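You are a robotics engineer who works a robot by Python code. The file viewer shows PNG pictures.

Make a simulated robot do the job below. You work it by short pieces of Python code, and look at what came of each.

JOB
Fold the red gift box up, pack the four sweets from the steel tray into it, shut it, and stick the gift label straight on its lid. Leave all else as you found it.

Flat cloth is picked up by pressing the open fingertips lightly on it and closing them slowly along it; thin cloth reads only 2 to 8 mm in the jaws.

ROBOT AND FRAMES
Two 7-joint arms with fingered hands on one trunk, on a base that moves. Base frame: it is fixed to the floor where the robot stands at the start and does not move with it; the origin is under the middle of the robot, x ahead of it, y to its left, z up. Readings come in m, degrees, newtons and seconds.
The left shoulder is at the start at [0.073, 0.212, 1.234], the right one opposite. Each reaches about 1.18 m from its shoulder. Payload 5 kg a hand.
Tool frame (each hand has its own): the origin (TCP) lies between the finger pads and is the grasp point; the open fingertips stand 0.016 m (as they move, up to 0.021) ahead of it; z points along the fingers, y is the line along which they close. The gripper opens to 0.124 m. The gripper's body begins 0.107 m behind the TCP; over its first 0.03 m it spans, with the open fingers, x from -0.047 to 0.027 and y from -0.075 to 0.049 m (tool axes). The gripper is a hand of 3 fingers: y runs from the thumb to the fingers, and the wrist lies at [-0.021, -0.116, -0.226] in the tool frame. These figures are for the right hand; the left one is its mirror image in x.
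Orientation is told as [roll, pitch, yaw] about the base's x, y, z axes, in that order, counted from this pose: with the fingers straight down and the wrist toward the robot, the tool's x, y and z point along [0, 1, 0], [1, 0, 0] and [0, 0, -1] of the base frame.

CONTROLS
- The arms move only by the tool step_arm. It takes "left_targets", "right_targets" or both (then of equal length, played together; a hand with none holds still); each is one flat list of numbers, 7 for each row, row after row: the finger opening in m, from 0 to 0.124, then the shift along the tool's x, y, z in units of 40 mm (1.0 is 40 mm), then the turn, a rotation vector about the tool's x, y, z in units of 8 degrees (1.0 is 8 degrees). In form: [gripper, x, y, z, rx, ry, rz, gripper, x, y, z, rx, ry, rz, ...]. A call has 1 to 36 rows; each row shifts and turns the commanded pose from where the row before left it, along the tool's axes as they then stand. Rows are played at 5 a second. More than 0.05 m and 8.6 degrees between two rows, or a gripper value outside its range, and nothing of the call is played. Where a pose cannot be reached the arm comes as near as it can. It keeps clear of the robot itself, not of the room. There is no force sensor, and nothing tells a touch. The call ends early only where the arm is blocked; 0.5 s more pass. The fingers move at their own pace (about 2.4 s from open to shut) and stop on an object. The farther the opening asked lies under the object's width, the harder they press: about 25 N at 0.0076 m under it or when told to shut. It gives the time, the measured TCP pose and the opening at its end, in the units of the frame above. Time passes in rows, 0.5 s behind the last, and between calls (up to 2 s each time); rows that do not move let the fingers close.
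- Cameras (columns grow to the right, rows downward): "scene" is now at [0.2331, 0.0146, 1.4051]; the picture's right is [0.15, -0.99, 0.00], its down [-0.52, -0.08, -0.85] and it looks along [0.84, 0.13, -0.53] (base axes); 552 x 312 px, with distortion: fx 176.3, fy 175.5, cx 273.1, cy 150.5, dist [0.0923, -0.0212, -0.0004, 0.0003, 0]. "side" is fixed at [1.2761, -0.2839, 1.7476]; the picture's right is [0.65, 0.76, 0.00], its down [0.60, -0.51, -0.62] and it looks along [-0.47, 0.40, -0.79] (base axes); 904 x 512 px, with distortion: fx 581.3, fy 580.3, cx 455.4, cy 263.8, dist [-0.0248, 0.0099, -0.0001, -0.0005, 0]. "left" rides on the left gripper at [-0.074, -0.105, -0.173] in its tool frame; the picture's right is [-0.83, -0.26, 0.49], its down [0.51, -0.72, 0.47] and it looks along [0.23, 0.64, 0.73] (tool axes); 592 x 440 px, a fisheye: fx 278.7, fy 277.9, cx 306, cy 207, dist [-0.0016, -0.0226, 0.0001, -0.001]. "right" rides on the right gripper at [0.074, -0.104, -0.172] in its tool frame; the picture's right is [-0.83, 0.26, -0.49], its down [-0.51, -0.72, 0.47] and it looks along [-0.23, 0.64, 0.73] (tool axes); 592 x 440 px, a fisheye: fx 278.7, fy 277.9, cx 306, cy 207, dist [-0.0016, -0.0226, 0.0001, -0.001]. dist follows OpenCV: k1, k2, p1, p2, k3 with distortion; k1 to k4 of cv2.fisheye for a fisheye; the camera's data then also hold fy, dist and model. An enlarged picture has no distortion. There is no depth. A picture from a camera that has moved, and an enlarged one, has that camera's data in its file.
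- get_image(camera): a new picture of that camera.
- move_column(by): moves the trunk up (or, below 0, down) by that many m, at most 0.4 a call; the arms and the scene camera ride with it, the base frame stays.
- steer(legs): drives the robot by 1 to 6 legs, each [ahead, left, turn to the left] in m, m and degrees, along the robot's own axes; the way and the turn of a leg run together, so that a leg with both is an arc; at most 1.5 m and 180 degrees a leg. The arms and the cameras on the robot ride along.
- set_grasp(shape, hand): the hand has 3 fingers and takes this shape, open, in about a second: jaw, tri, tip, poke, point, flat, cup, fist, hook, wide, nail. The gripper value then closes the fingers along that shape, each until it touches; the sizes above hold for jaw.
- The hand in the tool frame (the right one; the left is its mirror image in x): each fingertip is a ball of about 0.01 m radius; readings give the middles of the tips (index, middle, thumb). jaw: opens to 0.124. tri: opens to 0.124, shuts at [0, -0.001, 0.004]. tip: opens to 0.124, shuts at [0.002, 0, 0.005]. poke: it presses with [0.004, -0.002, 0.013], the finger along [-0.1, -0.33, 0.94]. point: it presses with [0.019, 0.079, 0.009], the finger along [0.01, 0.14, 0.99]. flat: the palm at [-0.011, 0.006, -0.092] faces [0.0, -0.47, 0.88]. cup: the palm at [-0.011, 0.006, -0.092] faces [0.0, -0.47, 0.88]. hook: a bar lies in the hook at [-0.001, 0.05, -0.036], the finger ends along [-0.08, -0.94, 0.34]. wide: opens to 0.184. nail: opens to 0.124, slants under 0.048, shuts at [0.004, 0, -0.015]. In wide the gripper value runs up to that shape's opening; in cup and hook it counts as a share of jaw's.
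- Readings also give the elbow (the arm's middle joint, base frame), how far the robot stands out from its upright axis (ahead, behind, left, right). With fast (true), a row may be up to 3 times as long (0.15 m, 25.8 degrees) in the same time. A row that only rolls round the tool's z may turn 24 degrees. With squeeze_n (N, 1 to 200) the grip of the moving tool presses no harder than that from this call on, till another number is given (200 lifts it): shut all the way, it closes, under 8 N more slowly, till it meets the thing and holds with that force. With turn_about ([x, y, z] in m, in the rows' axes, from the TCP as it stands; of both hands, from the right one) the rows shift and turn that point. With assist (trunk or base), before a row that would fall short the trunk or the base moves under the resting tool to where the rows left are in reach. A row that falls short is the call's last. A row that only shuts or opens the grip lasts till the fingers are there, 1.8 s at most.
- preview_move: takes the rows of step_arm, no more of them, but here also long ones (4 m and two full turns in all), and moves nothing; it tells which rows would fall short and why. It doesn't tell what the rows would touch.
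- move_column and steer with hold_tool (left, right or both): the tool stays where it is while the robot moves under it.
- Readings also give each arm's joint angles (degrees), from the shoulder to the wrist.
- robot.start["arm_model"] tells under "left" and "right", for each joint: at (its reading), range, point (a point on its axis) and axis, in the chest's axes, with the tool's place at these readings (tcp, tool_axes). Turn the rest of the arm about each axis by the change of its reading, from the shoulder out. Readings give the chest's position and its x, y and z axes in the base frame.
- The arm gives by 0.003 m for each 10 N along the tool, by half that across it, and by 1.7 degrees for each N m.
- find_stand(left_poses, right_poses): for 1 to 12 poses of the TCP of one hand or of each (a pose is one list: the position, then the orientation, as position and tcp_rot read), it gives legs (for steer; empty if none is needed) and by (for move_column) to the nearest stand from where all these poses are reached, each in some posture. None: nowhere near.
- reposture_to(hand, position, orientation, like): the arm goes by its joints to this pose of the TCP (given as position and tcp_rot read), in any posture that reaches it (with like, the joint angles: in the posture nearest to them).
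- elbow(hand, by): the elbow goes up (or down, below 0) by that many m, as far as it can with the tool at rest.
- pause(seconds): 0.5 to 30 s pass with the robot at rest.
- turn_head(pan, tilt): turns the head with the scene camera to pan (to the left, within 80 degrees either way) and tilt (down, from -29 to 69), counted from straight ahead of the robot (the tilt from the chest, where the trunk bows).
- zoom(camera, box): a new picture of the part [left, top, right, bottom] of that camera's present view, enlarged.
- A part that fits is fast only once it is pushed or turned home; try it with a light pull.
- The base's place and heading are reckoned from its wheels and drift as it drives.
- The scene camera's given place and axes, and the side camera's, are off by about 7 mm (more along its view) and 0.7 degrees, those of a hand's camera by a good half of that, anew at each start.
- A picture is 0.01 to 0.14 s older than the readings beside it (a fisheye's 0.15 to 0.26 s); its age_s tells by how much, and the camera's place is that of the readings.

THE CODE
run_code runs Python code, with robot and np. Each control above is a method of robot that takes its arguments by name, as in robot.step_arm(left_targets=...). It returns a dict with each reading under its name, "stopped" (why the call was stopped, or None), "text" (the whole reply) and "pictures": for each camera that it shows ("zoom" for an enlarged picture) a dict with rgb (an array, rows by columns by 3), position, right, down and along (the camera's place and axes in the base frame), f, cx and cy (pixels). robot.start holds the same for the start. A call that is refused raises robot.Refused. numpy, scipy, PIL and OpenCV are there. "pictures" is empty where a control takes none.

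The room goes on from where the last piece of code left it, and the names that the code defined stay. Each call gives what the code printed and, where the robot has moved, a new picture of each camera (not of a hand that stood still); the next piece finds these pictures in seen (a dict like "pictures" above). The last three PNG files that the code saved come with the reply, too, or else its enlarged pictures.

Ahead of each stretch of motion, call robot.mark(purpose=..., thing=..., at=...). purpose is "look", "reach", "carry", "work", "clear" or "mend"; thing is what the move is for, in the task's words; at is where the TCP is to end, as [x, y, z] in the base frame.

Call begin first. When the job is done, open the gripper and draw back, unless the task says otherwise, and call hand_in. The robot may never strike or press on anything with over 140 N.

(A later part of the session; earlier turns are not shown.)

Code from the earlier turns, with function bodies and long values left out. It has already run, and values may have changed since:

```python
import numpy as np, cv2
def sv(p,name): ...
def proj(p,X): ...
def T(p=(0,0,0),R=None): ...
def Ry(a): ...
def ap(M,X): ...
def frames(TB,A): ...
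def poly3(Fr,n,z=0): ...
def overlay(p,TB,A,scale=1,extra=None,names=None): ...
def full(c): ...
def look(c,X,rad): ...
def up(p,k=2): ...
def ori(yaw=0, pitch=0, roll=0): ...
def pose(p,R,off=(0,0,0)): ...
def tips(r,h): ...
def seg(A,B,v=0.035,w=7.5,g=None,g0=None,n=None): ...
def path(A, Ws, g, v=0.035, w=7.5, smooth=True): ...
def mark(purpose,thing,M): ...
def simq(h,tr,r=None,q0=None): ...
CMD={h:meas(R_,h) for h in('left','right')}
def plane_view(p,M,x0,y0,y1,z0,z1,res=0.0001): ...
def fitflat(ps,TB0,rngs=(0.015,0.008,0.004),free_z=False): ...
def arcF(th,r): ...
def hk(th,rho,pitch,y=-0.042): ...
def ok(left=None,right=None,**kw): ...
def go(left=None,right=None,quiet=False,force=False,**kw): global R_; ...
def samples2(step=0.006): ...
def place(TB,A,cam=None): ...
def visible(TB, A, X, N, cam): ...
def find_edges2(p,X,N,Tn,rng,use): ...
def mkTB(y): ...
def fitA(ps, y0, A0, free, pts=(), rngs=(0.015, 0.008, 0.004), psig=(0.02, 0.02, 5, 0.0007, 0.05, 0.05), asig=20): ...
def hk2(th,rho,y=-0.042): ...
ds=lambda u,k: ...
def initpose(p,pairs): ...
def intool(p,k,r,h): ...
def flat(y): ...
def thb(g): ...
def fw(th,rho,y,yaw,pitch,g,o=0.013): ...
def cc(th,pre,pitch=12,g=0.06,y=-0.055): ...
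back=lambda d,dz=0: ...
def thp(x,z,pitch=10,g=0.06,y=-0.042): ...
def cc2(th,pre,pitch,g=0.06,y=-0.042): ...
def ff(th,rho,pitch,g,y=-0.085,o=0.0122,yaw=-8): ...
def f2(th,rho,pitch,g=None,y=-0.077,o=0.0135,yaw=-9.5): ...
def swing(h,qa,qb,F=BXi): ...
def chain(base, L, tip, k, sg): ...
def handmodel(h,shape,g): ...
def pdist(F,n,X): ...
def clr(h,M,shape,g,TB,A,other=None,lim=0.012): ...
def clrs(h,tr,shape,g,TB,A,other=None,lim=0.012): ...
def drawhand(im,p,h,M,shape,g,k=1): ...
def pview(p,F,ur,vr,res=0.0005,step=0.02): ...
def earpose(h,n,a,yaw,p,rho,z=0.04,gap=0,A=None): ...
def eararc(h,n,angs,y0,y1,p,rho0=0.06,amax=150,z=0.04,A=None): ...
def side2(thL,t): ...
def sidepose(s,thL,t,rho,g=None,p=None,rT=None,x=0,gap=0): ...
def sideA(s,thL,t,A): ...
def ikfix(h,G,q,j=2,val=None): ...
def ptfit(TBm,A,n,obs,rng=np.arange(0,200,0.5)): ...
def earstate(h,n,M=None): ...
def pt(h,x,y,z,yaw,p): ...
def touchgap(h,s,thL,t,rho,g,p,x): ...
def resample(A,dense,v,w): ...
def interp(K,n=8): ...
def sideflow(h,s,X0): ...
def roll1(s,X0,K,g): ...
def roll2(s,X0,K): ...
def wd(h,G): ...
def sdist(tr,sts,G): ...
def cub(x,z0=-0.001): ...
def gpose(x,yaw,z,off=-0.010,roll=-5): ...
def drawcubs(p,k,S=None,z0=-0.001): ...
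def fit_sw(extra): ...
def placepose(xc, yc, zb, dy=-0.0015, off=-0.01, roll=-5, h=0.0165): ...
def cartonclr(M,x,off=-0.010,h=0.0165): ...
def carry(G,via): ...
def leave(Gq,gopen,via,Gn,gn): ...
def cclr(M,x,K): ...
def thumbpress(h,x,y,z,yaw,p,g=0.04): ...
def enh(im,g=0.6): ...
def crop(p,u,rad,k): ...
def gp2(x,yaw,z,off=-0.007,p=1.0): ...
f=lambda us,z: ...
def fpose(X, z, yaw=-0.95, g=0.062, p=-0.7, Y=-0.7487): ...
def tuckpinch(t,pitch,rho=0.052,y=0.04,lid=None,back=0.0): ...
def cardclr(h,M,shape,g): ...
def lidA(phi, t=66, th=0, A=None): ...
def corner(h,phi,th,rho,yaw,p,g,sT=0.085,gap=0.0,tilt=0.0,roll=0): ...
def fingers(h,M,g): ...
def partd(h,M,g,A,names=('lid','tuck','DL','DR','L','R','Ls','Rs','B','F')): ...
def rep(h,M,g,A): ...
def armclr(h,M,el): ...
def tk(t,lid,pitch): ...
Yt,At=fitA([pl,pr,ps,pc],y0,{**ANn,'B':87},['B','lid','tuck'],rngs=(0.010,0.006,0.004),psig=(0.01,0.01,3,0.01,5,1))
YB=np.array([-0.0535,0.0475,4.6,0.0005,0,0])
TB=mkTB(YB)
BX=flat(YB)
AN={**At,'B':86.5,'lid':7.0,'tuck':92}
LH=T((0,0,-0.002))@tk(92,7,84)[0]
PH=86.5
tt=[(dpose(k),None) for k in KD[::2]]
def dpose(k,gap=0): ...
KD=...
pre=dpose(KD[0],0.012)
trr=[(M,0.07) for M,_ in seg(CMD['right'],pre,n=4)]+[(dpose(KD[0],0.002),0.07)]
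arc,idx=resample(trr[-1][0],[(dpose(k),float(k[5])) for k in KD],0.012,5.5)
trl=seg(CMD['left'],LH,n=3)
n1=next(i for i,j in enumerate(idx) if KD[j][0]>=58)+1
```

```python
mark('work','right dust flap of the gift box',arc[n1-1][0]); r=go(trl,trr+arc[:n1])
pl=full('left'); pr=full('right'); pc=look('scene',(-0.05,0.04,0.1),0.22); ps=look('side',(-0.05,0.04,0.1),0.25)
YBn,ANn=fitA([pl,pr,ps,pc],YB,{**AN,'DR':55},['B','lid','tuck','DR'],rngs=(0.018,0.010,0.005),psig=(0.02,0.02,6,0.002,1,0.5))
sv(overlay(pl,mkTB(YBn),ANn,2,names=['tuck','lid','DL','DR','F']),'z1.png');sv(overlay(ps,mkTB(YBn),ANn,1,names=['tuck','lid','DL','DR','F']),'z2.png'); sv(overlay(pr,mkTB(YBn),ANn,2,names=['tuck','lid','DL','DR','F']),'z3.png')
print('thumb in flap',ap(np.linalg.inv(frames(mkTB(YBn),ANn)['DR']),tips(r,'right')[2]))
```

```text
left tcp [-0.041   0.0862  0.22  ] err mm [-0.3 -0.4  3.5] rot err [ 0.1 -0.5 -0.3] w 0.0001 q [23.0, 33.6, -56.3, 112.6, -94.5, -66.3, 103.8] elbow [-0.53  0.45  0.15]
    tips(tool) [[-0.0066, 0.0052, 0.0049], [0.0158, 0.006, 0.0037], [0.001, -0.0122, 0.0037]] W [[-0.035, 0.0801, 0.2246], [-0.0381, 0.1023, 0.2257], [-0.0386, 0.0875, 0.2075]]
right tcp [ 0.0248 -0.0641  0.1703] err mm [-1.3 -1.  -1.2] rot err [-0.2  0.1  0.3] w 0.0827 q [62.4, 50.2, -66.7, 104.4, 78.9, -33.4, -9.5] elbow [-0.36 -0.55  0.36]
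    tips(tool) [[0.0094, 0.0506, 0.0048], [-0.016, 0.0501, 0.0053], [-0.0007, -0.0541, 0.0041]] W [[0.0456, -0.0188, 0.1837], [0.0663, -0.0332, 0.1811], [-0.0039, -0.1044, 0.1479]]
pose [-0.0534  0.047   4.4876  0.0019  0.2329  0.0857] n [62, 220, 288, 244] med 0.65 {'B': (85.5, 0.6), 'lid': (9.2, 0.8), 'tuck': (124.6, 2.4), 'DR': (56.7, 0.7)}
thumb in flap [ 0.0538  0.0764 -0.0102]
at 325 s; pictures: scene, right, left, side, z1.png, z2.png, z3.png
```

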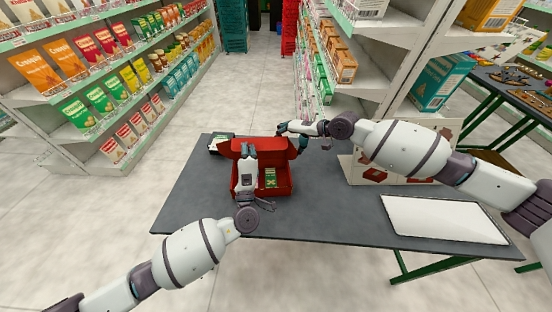

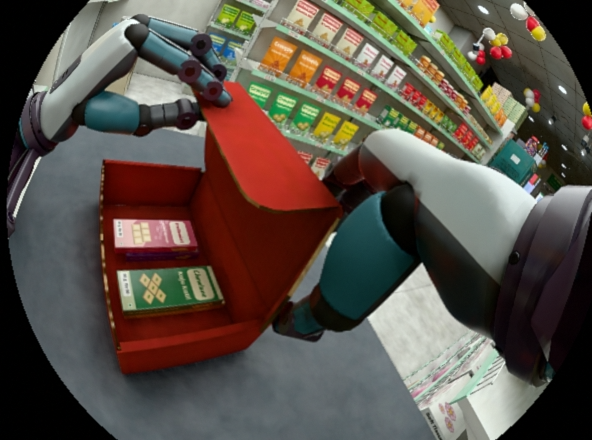

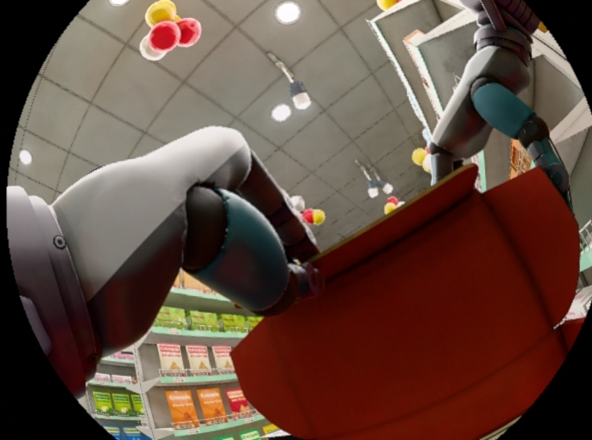

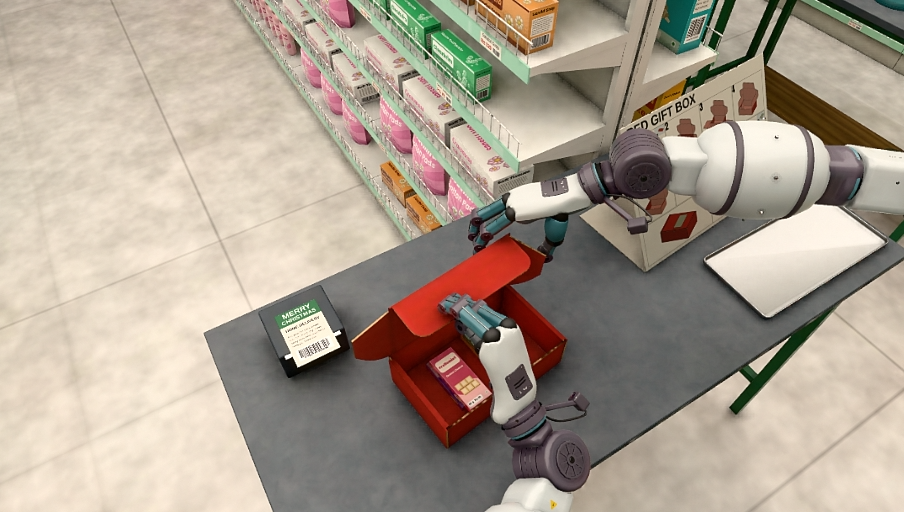

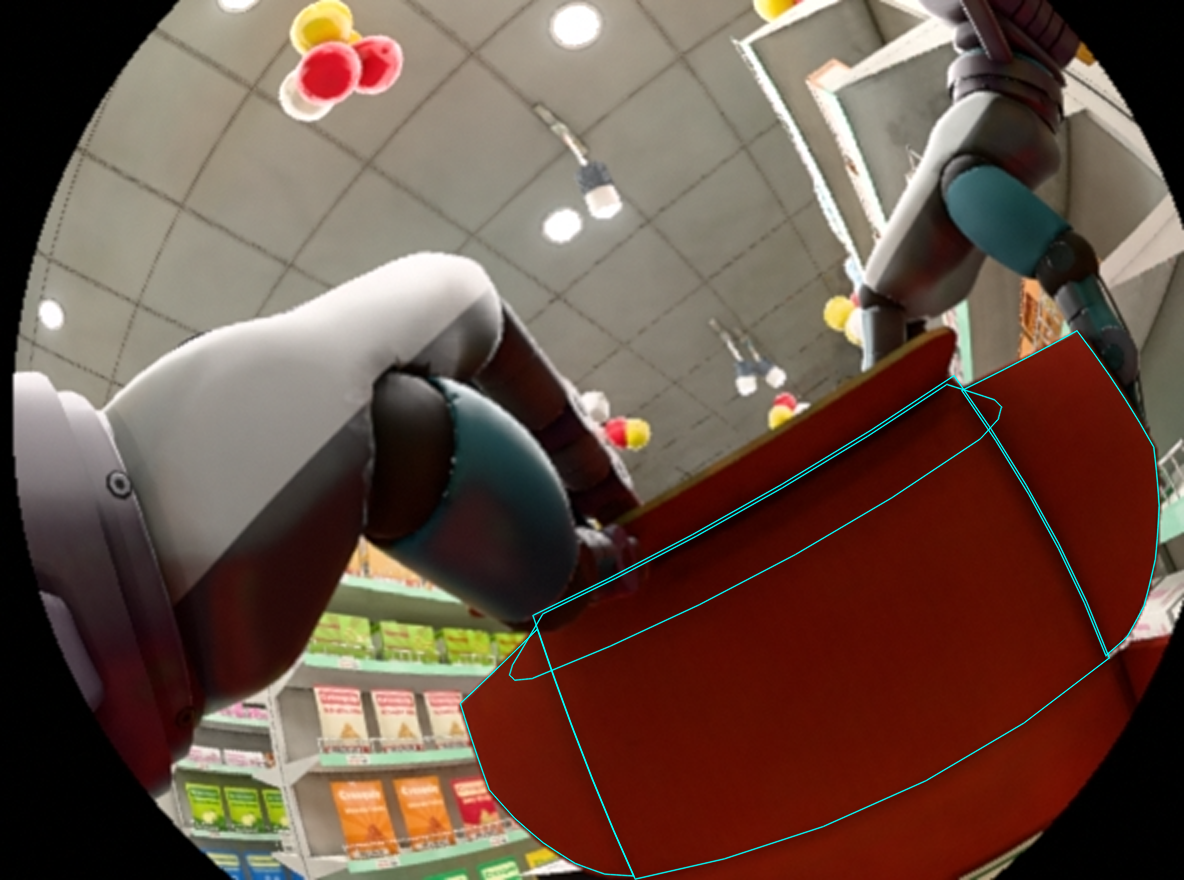

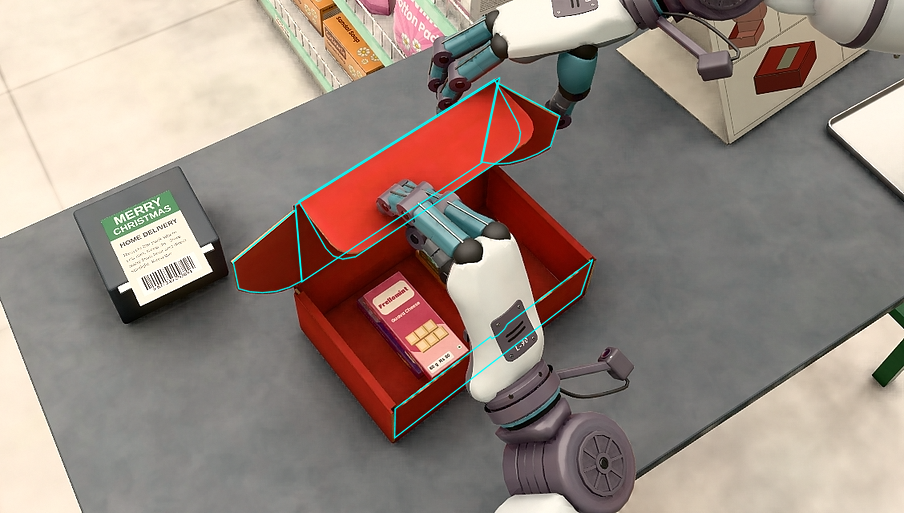

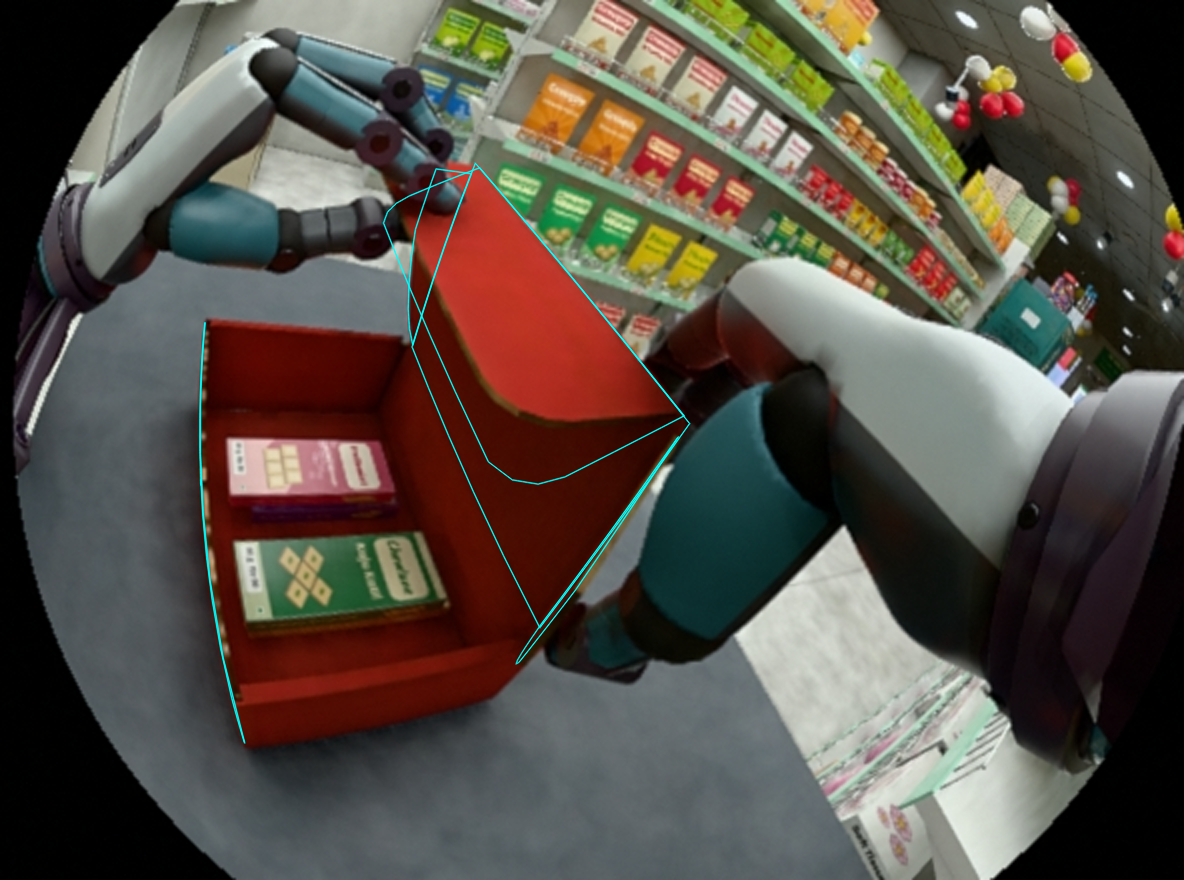

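```python
YB=np.array([YBn[0],YBn[1],YBn[2],0.001,0,0]); TB=mkTB(YB); BX=flat(YB); BXi=np.linalg.inv(BX); AN={**AN,'B':86.0,'lid':8.5,'tuck':91}; PH=85.5
res=[]
for yaw in (35,42,50,58):
  for p in (35,42,50):
    for tilt in (-10,0,10):
      for g in (0.09,0.105):
        k=(133,0.046,yaw,p,tilt,g); o=rep('right',dpose(k),g,{**AN,'DR':133}); res.append((min(o['thumb'],o['index'],o['indextip'],o['middle']),k,o))
for x in sorted(res,key=lambda x:-x[0])[:12]: print(x)
```

```text
(19, (133, 0.046, 35, 50, 10, 0.105), {'thumb': 19, 'thumbtip': -1, 'index': 33, 'indextip': 21, 'middle': 37, 'middletip': 29, 'palm': 45, 'cam': 126, 'tipend': -1})
(18, (133, 0.046, 42, 50, 10, 0.105), {'thumb': 19, 'thumbtip': -1, 'index': 32, 'indextip': 18, 'middle': 36, 'middletip': 26, 'palm': 46, 'cam': 126, 'tipend': -1})
(17, (133, 0.046, 50, 50, 10, 0.105), {'thumb': 19, 'thumbtip': -1, 'index': 32, 'indextip': 17, 'middle': 35, 'middletip': 22, 'palm': 46, 'cam': 127, 'tipend': -1})
(16, (133, 0.046, 58, 50, 10, 0.105), {'thumb': 19, 'thumbtip': -1, 'index': 31, 'indextip': 16, 'middle': 34, 'middletip': 19, 'palm': 46, 'cam': 127, 'tipend': -1})
(11, (133, 0.046, 50, 50, 0, 0.105), {'thumb': 11, 'thumbtip': -1, 'index': 25, 'indextip': 13, 'middle': 32, 'middletip': 25, 'palm': 45, 'cam': 119, 'tipend': -1})
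(10, (133, 0.046, 58, 50, 0, 0.105), {'thumb': 12, 'thumbtip': -1, 'index': 26, 'indextip': 10, 'middle': 29, 'middletip': 19, 'palm': 45, 'cam': 120, 'tipend': -1})
(9, (133, 0.046, 35, 42, 10, 0.105), {'thumb': 9, 'thumbtip': -1, 'index': 25, 'indextip': 18, 'middle': 34, 'middletip': 31, 'palm': 44, 'cam': 117, 'tipend': -1})
(9, (133, 0.046, 35, 50, 0, 0.09), {'thumb': 16, 'thumbtip': -1, 'index': 17, 'indextip': 9, 'middle': 26, 'middletip': 22, 'palm': 41, 'cam': 120, 'tipend': -1})
(9, (133, 0.046, 42, 42, 10, 0.105), {'thumb': 9, 'thumbtip': -1, 'index': 23, 'indextip': 12, 'middle': 31, 'middletip': 25, 'palm': 44, 'cam': 117, 'tipend': -1})
(9, (133, 0.046, 42, 50, 0, 0.105), {'thumb': 9, 'thumbtip': -1, 'index': 26, 'indextip': 18, 'middle': 35, 'middletip': 30, 'palm': 45, 'cam': 117, 'tipend': -1})
(8, (133, 0.046, 35, 35, 10, 0.09), {'thumb': 8, 'thumbtip': -1, 'index': 11, 'indextip': 8, 'middle': 24, 'middletip': 23, 'palm': 41, 'cam': 114, 'tipend': -1})
(8, (133, 0.046, 35, 50, 0, 0.105), {'thumb': 8, 'thumbtip': -1, 'index': 28, 'indextip': 23, 'middle': 37, 'middletip': 34, 'palm': 44, 'cam': 116, 'tipend': -1})
at 325 s; pictures: none, as the robot has not moved
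```

```python
KD2=interp([(60,0.053,51,24,-6,0.082),(92,0.050,42,30,0,0.09),(115,0.048,38,36,5,0.095),(133,0.046,37,40,8,0.098)],4)
for k in KD2[::2]:
    M=dpose(k); A={**AN,'DR':k[0]}
    print(np.round(k[:1]),rep('right',M,k[5],A),{a:b for a,b in clr('right',M,'jaw',k[5],TB,A,other=('left',LH,'jaw',0.0),lim=0.04).items() if 'hand' in a},round(wd('right',M),2))
arc2,idx=resample(CMD['right'],[(dpose(k),float(k[5])) for k in KD2[1:]],0.011,5.5); print(len(arc2))
print([armclr('right',M,el) for (M,_),(q,e,el) in zip(arc2,simq('right',arc2))])
if ok(None,arc2):
    mark('work','right dust flap of the gift box',arc2[-1][0]); r=go(None,arc2)
    pl=full('left'); pr=full('right'); pc=look('scene',(-0.05,0.04,0.1),0.22); ps=look('side',(-0.05,0.04,0.1),0.25)
    YBn,ANn=fitA([pl,pr,ps,pc],YB,{**AN,'DR':128},['B','lid','tuck'],rngs=(0.008,0.005),psig=(0.02,0.02,6,0.002,1,0.5),asig=3)
    sv(overlay(pl,mkTB(YBn),ANn,2,names=['tuck','lid','DL','DR','F']),'z1.png');sv(overlay(ps,mkTB(YBn),ANn,1,names=['tuck','lid','DL','DR','F']),'z2.png'); sv(overlay(pr,mkTB(YBn),ANn,2,names=['tuck','lid','DL','DR','F']),'z3.png')
    print('thumb in flap',ap(np.linalg.inv(frames(mkTB(YBn),ANn)['DR']),tips(r,'right')[2]))
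```

```text
[60.] {'thumb': 4, 'thumbtip': -1, 'index': 6, 'indextip': 7, 'middle': 27, 'middletip': 26, 'palm': 40, 'cam': 133, 'tipend': -1} {} 0.62
[77.] {'thumb': 6, 'thumbtip': -1, 'index': 3, 'indextip': 6, 'middle': 22, 'middletip': 25, 'palm': 42, 'cam': 131, 'tipend': -1} {} 0.59
[92.] {'thumb': 8, 'thumbtip': -1, 'index': 3, 'indextip': 4, 'middle': 20, 'middletip': 23, 'palm': 45, 'cam': 126, 'tipend': -1} {} 0.57
[104.] {'thumb': 11, 'thumbtip': -1, 'index': 5, 'indextip': 4, 'middle': 20, 'middletip': 21, 'palm': 46, 'cam': 123, 'tipend': -1} {} 0.56
[115.] {'thumb': 13, 'thumbtip': -1, 'index': 9, 'indextip': 6, 'middle': 22, 'middletip': 21, 'palm': 45, 'cam': 121, 'tipend': -1} {} 0.56
[125.] {'thumb': 11, 'thumbtip': -1, 'index': 13, 'indextip': 9, 'middle': 25, 'middletip': 23, 'palm': 44, 'cam': 118, 'tipend': -1} {} 0.56
[133.] {'thumb': 8, 'thumbtip': -1, 'index': 17, 'indextip': 12, 'middle': 29, 'middletip': 26, 'palm': 43, 'cam': 115, 'tipend': -1} {} 0.56
6
[(167, 263), (186, 251), (201, 231), (211, 208), (218, 181), (219, 156)]
right tcp [ 0.0138 -0.0175  0.1948] err mm [-1.2 -1.6 -0.6] rot err [-0.1  0.3  0.3] w 0.0999 q [32.6, 41.1, -42.9, 115.3, 17.9, -19.8, 23.4] elbow [-0.46 -0.51  0.21]
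    tips(tool) [[0.0088, 0.0579, 0.0049], [-0.0157, 0.058, 0.0054], [0.0006, -0.0636, 0.004]] W [[0.0386, 0.0203, 0.2322], [0.0552, 0.0023, 0.234], [-0.0148, -0.0474, 0.1463]]
pose [-0.0518  0.0468  4.5244  0.0011 -0.2896 -0.21  ] n [76, 206, 236, 218] med 0.76 {'B': (85.0, 0.6), 'lid': (9.5, 0.8), 'tuck': (91.9, 0.7)}
thumb in flap [ 0.0501  0.0752 -0.0147]
at 327 s; pictures: scene, right, side, z1.png, z2.png, z3.png
```

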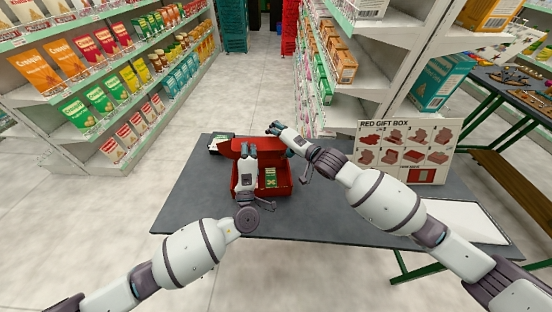

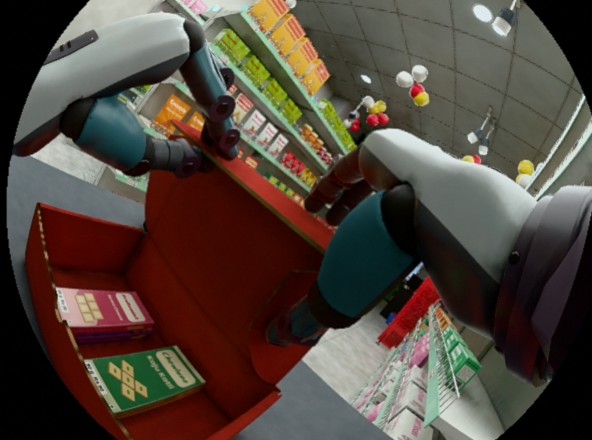

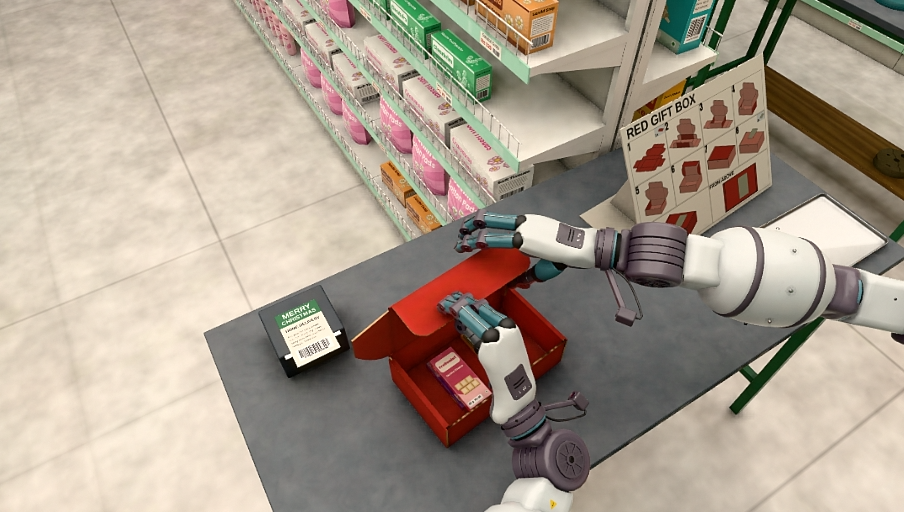

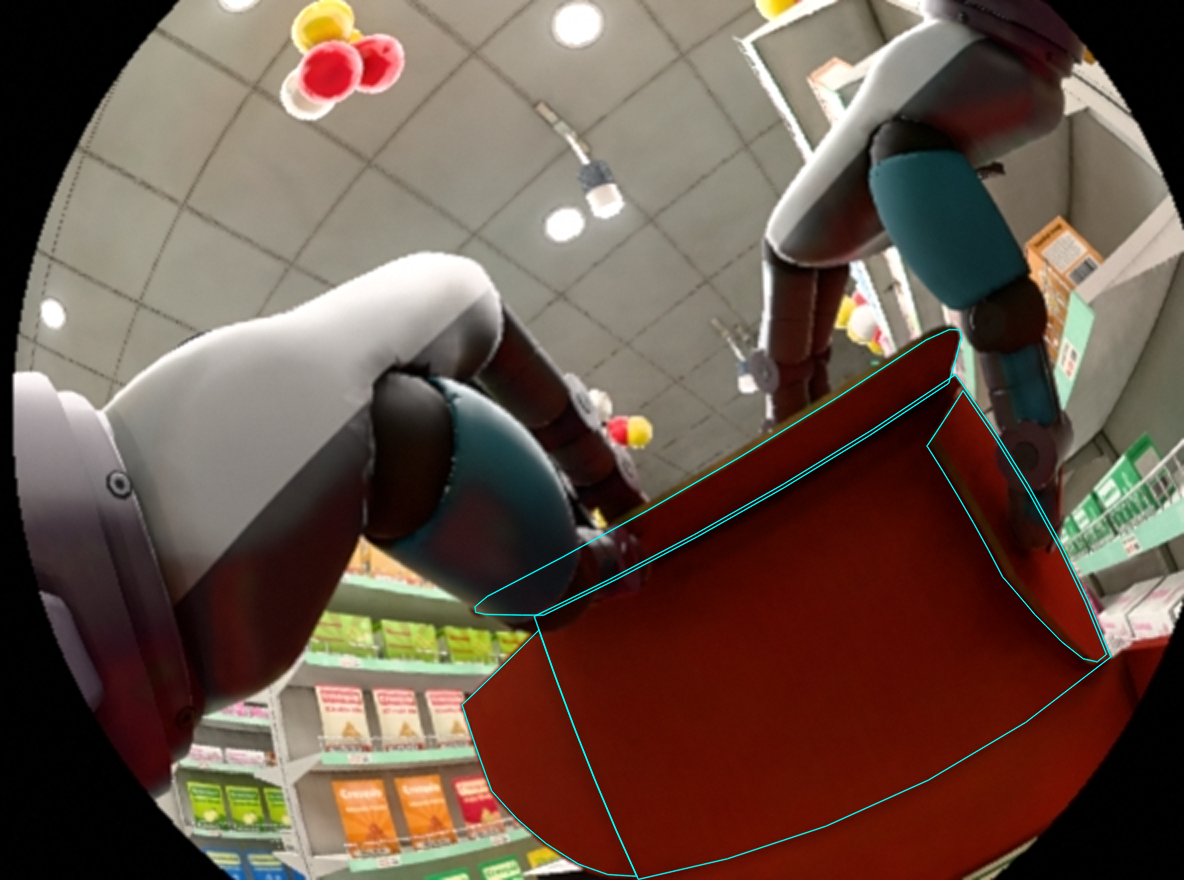

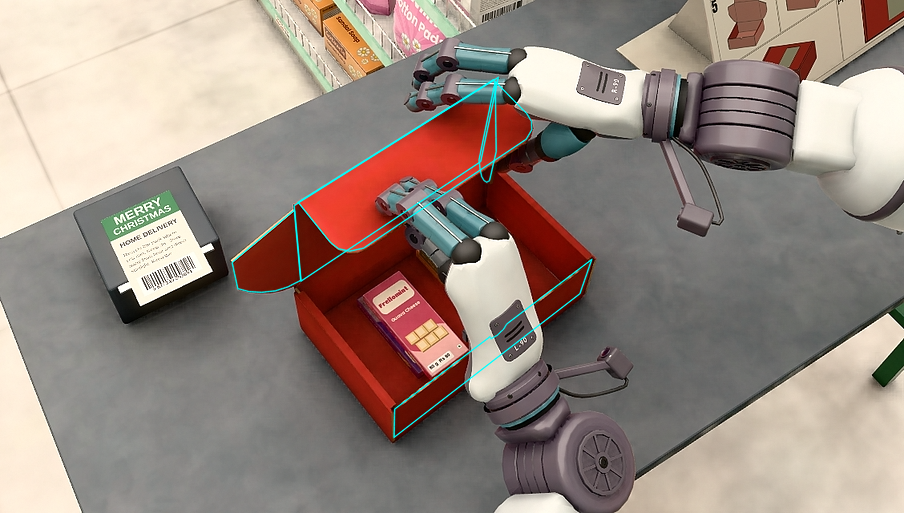

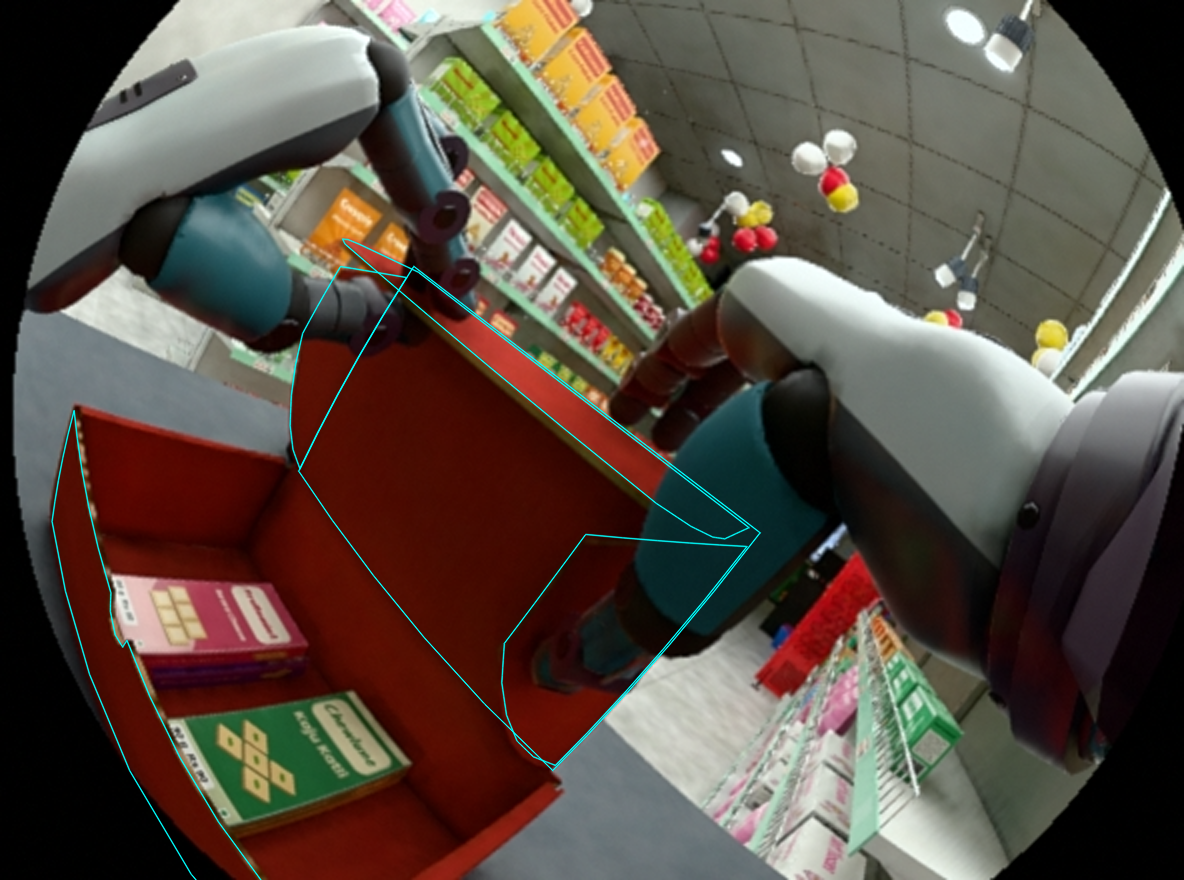

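```python
TBn=mkTB(YBn); c=ap(frames(TBn,ANn)['DR'],(0.055,0.1,0))
p1=look('left',c,0.06); p2=look('right',c,0.06)
def ovm(p,TBx,A,n,angs,k=1):
    im=(255*(up(p,k)/255.)**0.55).astype(np.uint8); cols=[(0,255,255),(255,255,0),(0,255,0),(255,255,255)]
    for a,col in zip(angs,cols):
        for z in (-0.002,):
            q=poly3(frames(TBx,{**A,n:a}),n,z)
            for u in (proj(p,q)+0.5)*k-0.5: cv2.circle(im,(int(round(u[0])),int(round(u[1]))),2,col,-1,cv2.LINE_AA)
    return im
sv(np.concatenate([ovm(p1,TBn,ANn,'DR',(120,125,130))[:590],ovm(p2,TBn,ANn,'DR',(120,125,130))[:590]],1),'z1.png')
```

```text
at 327 s; pictures: z1.png
```

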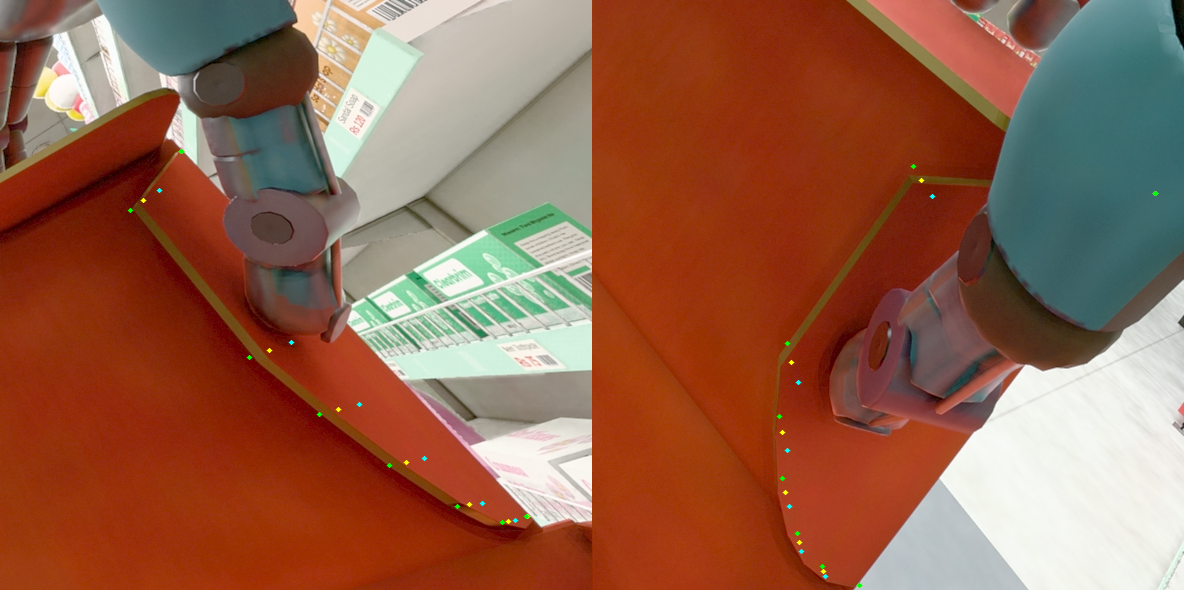

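```python
kk=[(140,0.046,37,43,9,0.098),(140,0.046,37,43,9,0.098),(124,0.048,38,41,7,0.098),(104,0.051,42,38,4,0.098),(86,0.052,47,35,0,0.098),(72,0.052,52,32,-4,0.098)]
tr=[(dpose(k),k[5]) for k in kk]
tr[-1]=(T((0.004,0,0.012))@tr[-1][0],0.098)
for (M,g),k in zip(tr,kk): print(k[0],rep('right',M,g,{**AN,'DR':max(min(k[0],133),87)}))
if ok(None,tr):
    r=go(None,tr)
    pl=full('left'); pr=full('right'); pc=look('scene',(-0.05,0.04,0.1),0.22); ps=look('side',(-0.05,0.04,0.1),0.25)
    YBn,ANn=fitA([pl,pr,ps,pc],YB,{**AN,'DR':87},['B','lid','tuck'],rngs=(0.008,0.005),psig=(0.02,0.02,6,0.002,1,0.5),asig=3)
    TBn=mkTB(YBn); c=ap(frames(TBn,ANn)['DR'],(0.045,0.09,0))
    p1=look('left',c,0.07); p2=look('scene',c,0.07)
    sv(ovm(p1,TBn,ANn,'DR',(80,85,90,95)),'z1.png'); sv(ovm(p2,TBn,ANn,'DR',(80,85,90,95),2),'z2.png'); sv(ovm(look('right',c,0.07),TBn,ANn,'DR',(80,85,90,95)),'z3.png')
```

```text
140 {'thumb': 9, 'thumbtip': -6, 'index': 21, 'indextip': 13, 'middle': 31, 'middletip': 27, 'palm': 41, 'cam': 114, 'tipend': -6}
140 {'thumb': 9, 'thumbtip': -6, 'index': 21, 'indextip': 13, 'middle': 31, 'middletip': 27, 'palm': 41, 'cam': 114, 'tipend': -6}
124 {'thumb': 15, 'thumbtip': -1, 'index': 16, 'indextip': 7, 'middle': 25, 'middletip': 21, 'palm': 45, 'cam': 122, 'tipend': -1}
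104 {'thumb': 12, 'thumbtip': -1, 'index': 9, 'indextip': 1, 'middle': 19, 'middletip': 16, 'palm': 48, 'cam': 130, 'tipend': -1}
86 {'thumb': 9, 'thumbtip': 0, 'index': 3, 'indextip': 0, 'middle': 19, 'middletip': 19, 'palm': 49, 'cam': 136, 'tipend': 0}
72 {'thumb': 22, 'thumbtip': 13, 'index': 13, 'indextip': 10, 'middle': 31, 'middletip': 30, 'palm': 60, 'cam': 143, 'tipend': 13}
right tcp [ 0.0178 -0.0561  0.193 ] err mm [-3.5 -2.6 -1. ] rot err [ 0.2 -0.1  0.1] w 0.0996 q [66.9, 54.1, -75.4, 107.3, 83.2, -17.9, -12.4] elbow [-0.36 -0.58  0.39]
    tips(tool) [[0.0089, 0.0591, 0.0055], [-0.0157, 0.058, 0.0054], [-0.0002, -0.0599, 0.0035]] W [[0.0413, -0.0069, 0.218], [0.0612, -0.0212, 0.2162], [-0.0112, -0.0972, 0.1602]]
pose [-0.0384  0.0476  3.9948  0.0021  0.1988 -0.0292] n [78, 184, 209, 180] med 0.75 {'B': (86.5, 0.8), 'lid': (13.8, 1.0), 'tuck': (84.9, 0.7)}
at 329 s; pictures: scene, right, side, z1.png, z2.png, z3.png
```

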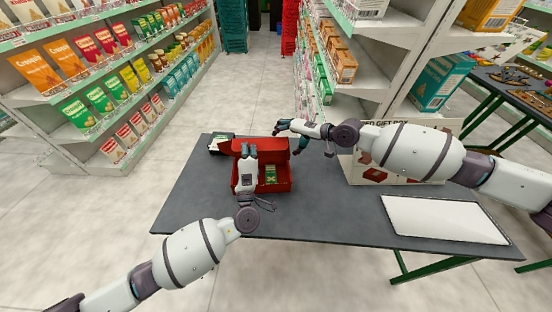

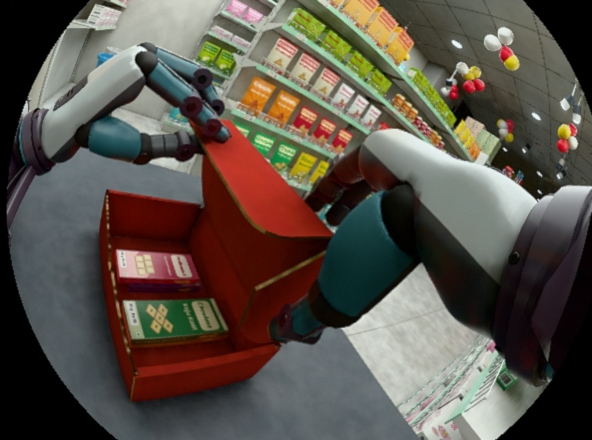

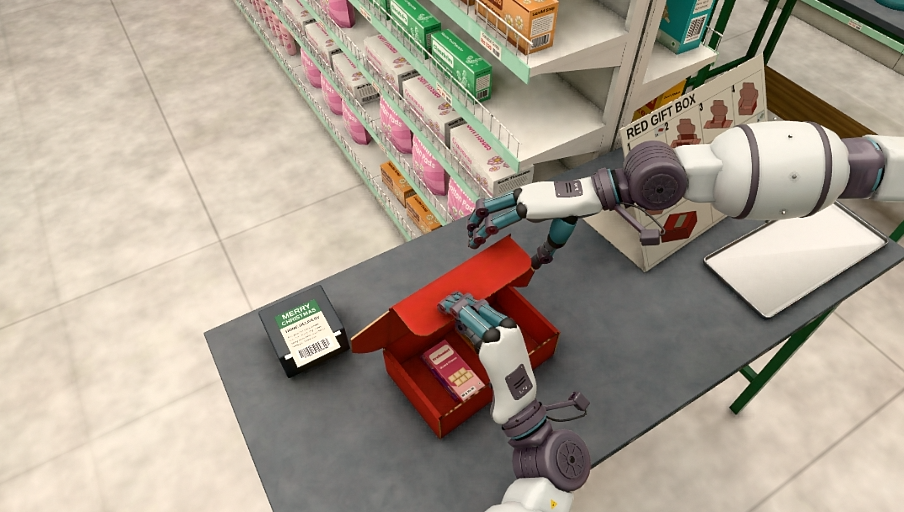

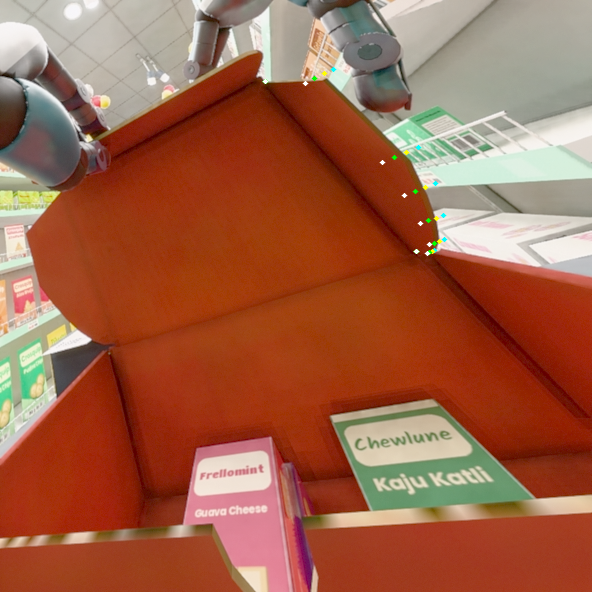

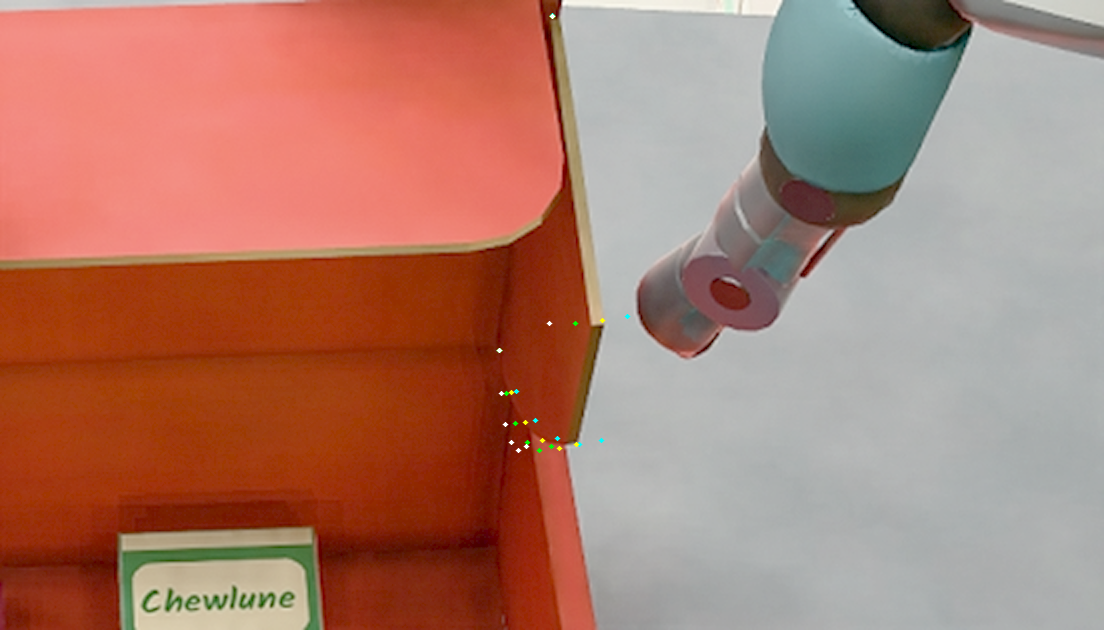

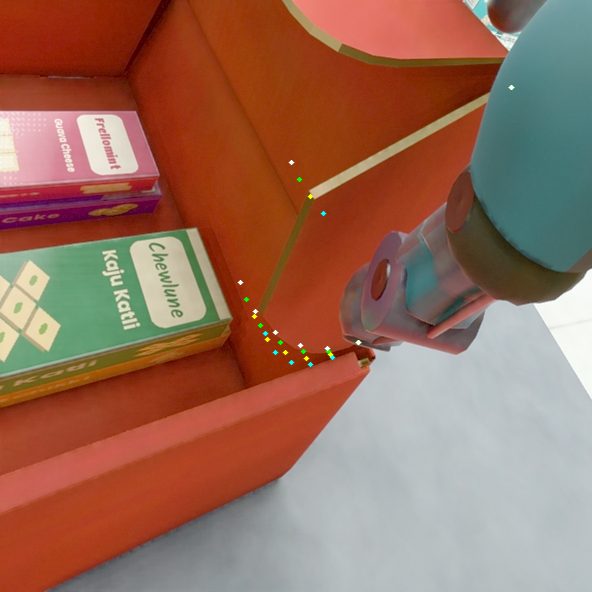

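```python
YB=np.array([YBn[0],YBn[1],YBn[2],0.0012,0,0]); TB=mkTB(YB); BX=flat(YB); BXi=np.linalg.inv(BX); AN={**ANn,'DR':85}; PH=180-AN['B']-AN['lid']; print(PH)
src='''
def hook(phi,th,rho,yaw,p,g,tilt,sT=0.082,gap=0.0):
    F=frames(TB,lidA(phi))['lid']; t=np.radians(th); R=0.011+gap
    c=ap(F,(sT,0.1172+rho*np.cos(t)+R*np.sin(t),-0.001+rho*np.sin(t)-R*np.cos(t)))
    return pose(c,BX[:3,:3]@Ry(-tilt)@ori(yaw,p),(0.009,g/2+0.0097,0.005))
def rep2(M,g,A,L=None):
    N,X,D=partd('right',M,g,A); d=np.min(list(D.values()),0); i=np.where(N=='indextip')[0]
    o={k:round(d[N==k].min()*1000) for k in ('thumb','thumbtip','index','indextip','middle','middletip','palm','cam')}; o['tipend']=round(d[i[-1]]*1000)
    if L is not None:
        N2,X2,r2=handmodel('left','jaw',0.0); r=handmodel('right','jaw',g)[2]; o['hands']=round(((np.linalg.norm(X[:,None]-ap(L,X2)[None],axis=2)-r2[None]).min(1)-r).min()*1000)
    return o
'''
open('lib8.py','a').write(src); exec(src)
for th,rho in [(0,0.056),(30,0.054),(60,0.051),(92,0.047)]:
    res=[]
    for yaw in (92,100,108,116,124):
      for p in (-10,0,10):
        for tilt in (-8,0,8):
          for g in (0.08,0.105):
            M=hook(PH,th,rho,yaw,p,g,tilt); o=rep2(M,g,{**AN,'DL':th},CMD['left']); res.append((min(o['thumb'],o['thumbtip'],o['index']*3,o['middle'],o['middletip'],o['palm'],8)-abs(o['indextip']-o['tipend'])*3-0.05*yaw+0.02*p,(yaw,p,g,tilt),o))
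    print(th)
    for x in sorted(res,key=lambda x:-x[0])[:4]: print('  ',x[1:])
```

```text
79.66007481435875
0
   ((92, 0, 0.08, -8), {'thumb': 16, 'thumbtip': 11, 'index': 4, 'indextip': 0, 'middle': 29, 'middletip': 23, 'palm': 47, 'cam': 106, 'tipend': 0, 'hands': 63})
   ((92, 0, 0.105, -8), {'thumb': 17, 'thumbtip': 12, 'index': 5, 'indextip': 0, 'middle': 29, 'middletip': 23, 'palm': 43, 'cam': 105, 'tipend': 0, 'hands': 62})
   ((100, 10, 0.08, -8), {'thumb': 25, 'thumbtip': 18, 'index': 4, 'indextip': 0, 'middle': 28, 'middletip': 23, 'palm': 40, 'cam': 71, 'tipend': 0, 'hands': 76})
   ((100, 10, 0.105, -8), {'thumb': 27, 'thumbtip': 21, 'index': 5, 'indextip': 0, 'middle': 29, 'middletip': 23, 'palm': 38, 'cam': 68, 'tipend': 0, 'hands': 77})
30
   ((108, 10, 0.105, -8), {'thumb': 15, 'thumbtip': 8, 'index': 4, 'indextip': 0, 'middle': 28, 'middletip': 23, 'palm': 19, 'cam': 59, 'tipend': 0, 'hands': 65})
   ((108, 0, 0.08, -8), {'thumb': 15, 'thumbtip': 8, 'index': 5, 'indextip': 0, 'middle': 30, 'middletip': 23, 'palm': 32, 'cam': 93, 'tipend': 0, 'hands': 63})
   ((108, 0, 0.105, -8), {'thumb': 21, 'thumbtip': 16, 'index': 4, 'indextip': 0, 'middle': 29, 'middletip': 23, 'palm': 28, 'cam': 93, 'tipend': 0, 'hands': 65})
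   ((108, 0, 0.08, 0), {'thumb': 12, 'thumbtip': 9, 'index': 3, 'indextip': 0, 'middle': 28, 'middletip': 24, 'palm': 31, 'cam': 94, 'tipend': 0, 'hands': 53})
60
   ((116, 0, 0.105, -8), {'thumb': 14, 'thumbtip': 9, 'index': 3, 'indextip': 0, 'middle': 23, 'middletip': 20, 'palm': 16, 'cam': 86, 'tipend': 0, 'hands': 57})
   ((116, -10, 0.105, -8), {'thumb': 17, 'thumbtip': 15, 'index': 5, 'indextip': 0, 'middle': 27, 'middletip': 20, 'palm': 27, 'cam': 114, 'tipend': 0, 'hands': 56})
   ((116, -10, 0.105, 0), {'thumb': 9, 'thumbtip': 14, 'index': 3, 'indextip': 0, 'middle': 26, 'middletip': 20, 'palm': 31, 'cam': 117, 'tipend': 0, 'hands': 45})
   ((124, 0, 0.08, -8), {'thumb': 19, 'thumbtip': 10, 'index': 5, 'indextip': 0, 'middle': 28, 'middletip': 21, 'palm': 19, 'cam': 87, 'tipend': 0, 'hands': 65})
92
   ((124, -10, 0.105, 0), {'thumb': 12, 'thumbtip': 18, 'index': 3, 'indextip': 0, 'middle': 18, 'middletip': 13, 'palm': 23, 'cam': 115, 'tipend': 0, 'hands': 41})
   ((116, -10, 0.105, -8), {'thumb': 8, 'thumbtip': 7, 'index': 3, 'indextip': 0, 'middle': 10, 'middletip': 10, 'palm': 18, 'cam': 112, 'tipend': 0, 'hands': 46})
   ((124, -10, 0.08, -8), {'thumb': 12, 'thumbtip': 6, 'index': 8, 'indextip': 0, 'middle': 23, 'middletip': 13, 'palm': 20, 'cam': 108, 'tipend': 0, 'hands': 50})
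   ((124, -10, 0.105, -8), {'thumb': 20, 'thumbtip': 20, 'index': 2, 'indextip': 0, 'middle': 13, 'middletip': 13, 'palm': 18, 'cam': 110, 'tipend': 0, 'hands': 48})
at 329 s; pictures: none, as the robot has not moved
```

```python
KH=interp([(0,0.056,96,0,0.095,-6),(30,0.054,107,-3,0.095,-6),(60,0.052,116,-7,0.095,-6),(94,0.049,124,-10,0.095,-5)],4)
H0=hook(PH,*KH[0],gap=0.002); print(ap(BXi,H0[:3,3]),ap(BXi,CMD['right'][:3,3]))
via=[BX@T((0.105,-0.112,0.2),Ry(5)@ori(62,26)),BX@T((0.125,-0.02,0.185),Ry(6)@ori(80,12)),hook(PH,*KH[0],gap=0.028)]
tr1=path(CMD['right'],via,0.095,v=0.036,w=7)+[(hook(PH,*KH[0],gap=0.012),None),(H0,None)]
arc,idx=resample(H0,[(hook(PH,*k),None) for k in KH],0.011,5.5); print(len(tr1),len(arc))
for i,(M,_) in enumerate(tr1): print(i,rep2(M,0.095,AN,CMD['left']))
for (M,_),i in zip(arc,idx): print(round(KH[i][0]),rep2(M,0.095,{**AN,'DL':KH[i][0]},CMD['left']))
for (M,_),(q,e,el) in list(zip(tr1+arc,simq('right',tr1+arc)))[::2]: print(np.round(q),round(e,4),np.round(el,2),armclr('right',M,el))
print(ok(None,tr1+arc))
```

```text
[0.095  0.1173 0.1612] [ 0.0525 -0.105   0.1939]
11 7
0 {'thumb': 31, 'thumbtip': 20, 'index': 39, 'indextip': 38, 'middle': 61, 'middletip': 58, 'palm': 65, 'cam': 142, 'tipend': 38, 'hands': 114}
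1 {'thumb': 28, 'thumbtip': 19, 'index': 54, 'indextip': 52, 'middle': 77, 'middletip': 74, 'palm': 71, 'cam': 137, 'tipend': 52, 'hands': 119}
2 {'thumb': 21, 'thumbtip': 17, 'index': 59, 'indextip': 56, 'middle': 83, 'middletip': 78, 'palm': 75, 'cam': 127, 'tipend': 56, 'hands': 111}
3 {'thumb': 26, 'thumbtip': 25, 'index': 59, 'indextip': 56, 'middle': 84, 'middletip': 78, 'palm': 79, 'cam': 116, 'tipend': 56, 'hands': 103}
4 {'thumb': 35, 'thumbtip': 33, 'index': 57, 'indextip': 53, 'middle': 81, 'middletip': 76, 'palm': 79, 'cam': 108, 'tipend': 53, 'hands': 98}
5 {'thumb': 42, 'thumbtip': 38, 'index': 52, 'indextip': 47, 'middle': 76, 'middletip': 71, 'palm': 77, 'cam': 104, 'tipend': 47, 'hands': 96}
6 {'thumb': 46, 'thumbtip': 42, 'index': 45, 'indextip': 41, 'middle': 70, 'middletip': 65, 'palm': 73, 'cam': 105, 'tipend': 41, 'hands': 96}
7 {'thumb': 49, 'thumbtip': 45, 'index': 38, 'indextip': 35, 'middle': 63, 'middletip': 58, 'palm': 67, 'cam': 107, 'tipend': 35, 'hands': 92}
8 {'thumb': 52, 'thumbtip': 47, 'index': 31, 'indextip': 28, 'middle': 56, 'middletip': 51, 'palm': 65, 'cam': 108, 'tipend': 28, 'hands': 95}
9 {'thumb': 36, 'thumbtip': 31, 'index': 15, 'indextip': 12, 'middle': 40, 'middletip': 35, 'palm': 52, 'cam': 104, 'tipend': 12, 'hands': 79}
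10 {'thumb': 26, 'thumbtip': 21, 'index': 5, 'indextip': 2, 'middle': 30, 'middletip': 25, 'palm': 45, 'cam': 103, 'tipend': 2, 'hands': 70}
15 {'thumb': 22, 'thumbtip': 17, 'index': 9, 'indextip': 5, 'middle': 34, 'middletip': 29, 'palm': 40, 'cam': 102, 'tipend': 5, 'hands': 66}
22 {'thumb': 19, 'thumbtip': 15, 'index': 4, 'indextip': 0, 'middle': 29, 'middletip': 23, 'palm': 35, 'cam': 102, 'tipend': 0, 'hands': 62}
37 {'thumb': 16, 'thumbtip': 12, 'index': 6, 'indextip': 1, 'middle': 30, 'middletip': 24, 'palm': 30, 'cam': 103, 'tipend': 1, 'hands': 58}
52 {'thumb': 14, 'thumbtip': 9, 'index': 6, 'indextip': 1, 'middle': 29, 'middletip': 22, 'palm': 28, 'cam': 105, 'tipend': 1, 'hands': 54}
68 {'thumb': 11, 'thumbtip': 8, 'index': 7, 'indextip': 2, 'middle': 28, 'middletip': 20, 'palm': 25, 'cam': 107, 'tipend': 2, 'hands': 50}
85 {'thumb': 11, 'thumbtip': 9, 'index': 10, 'indextip': 4, 'middle': 25, 'middletip': 18, 'palm': 22, 'cam': 109, 'tipend': 4, 'hands': 48}
94 {'thumb': 12, 'thumbtip': 12, 'index': 4, 'indextip': 0, 'middle': 18, 'middletip': 12, 'palm': 20, 'cam': 111, 'tipend': 0, 'hands': 44}
[ 70.  50. -73.  99. 102. -28. -32.] 0.0 [-0.34 -0.55  0.39] (118, 284)
[ 71.  40. -69.  87. 106. -46. -42.] 0.0 [-0.28 -0.49  0.37] (112, 295)
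[ 74.  29. -68.  77. 104. -59. -46.] 0.0 [-0.23 -0.41  0.37] (132, 300)
[ 76.  19. -69.  68. 100. -68. -50.] 0.0 [-0.2  -0.33  0.37] (176, 305)
[ 79.   8. -71.  59.  98. -74. -55.] 0.0 [-0.18 -0.24  0.39] (239, 312)
[ 77.  11. -71.  65.  96. -73. -51.] 0.0 [-0.19 -0.26  0.37] (233, 303)
[ 77.   9. -72.  64.  98. -77. -58.] 0.0 [-0.19 -0.25  0.38] (245, 304)
[ 79.   8. -74.  64.  98. -82. -64.] 0.0 [-0.18 -0.24  0.39] (255, 310)
[ 80.   9. -77.  66.  99. -85. -70.] 0.0 [-0.18 -0.25  0.4 ] (256, 317)
True
at 329 s; pictures: scene, side
```

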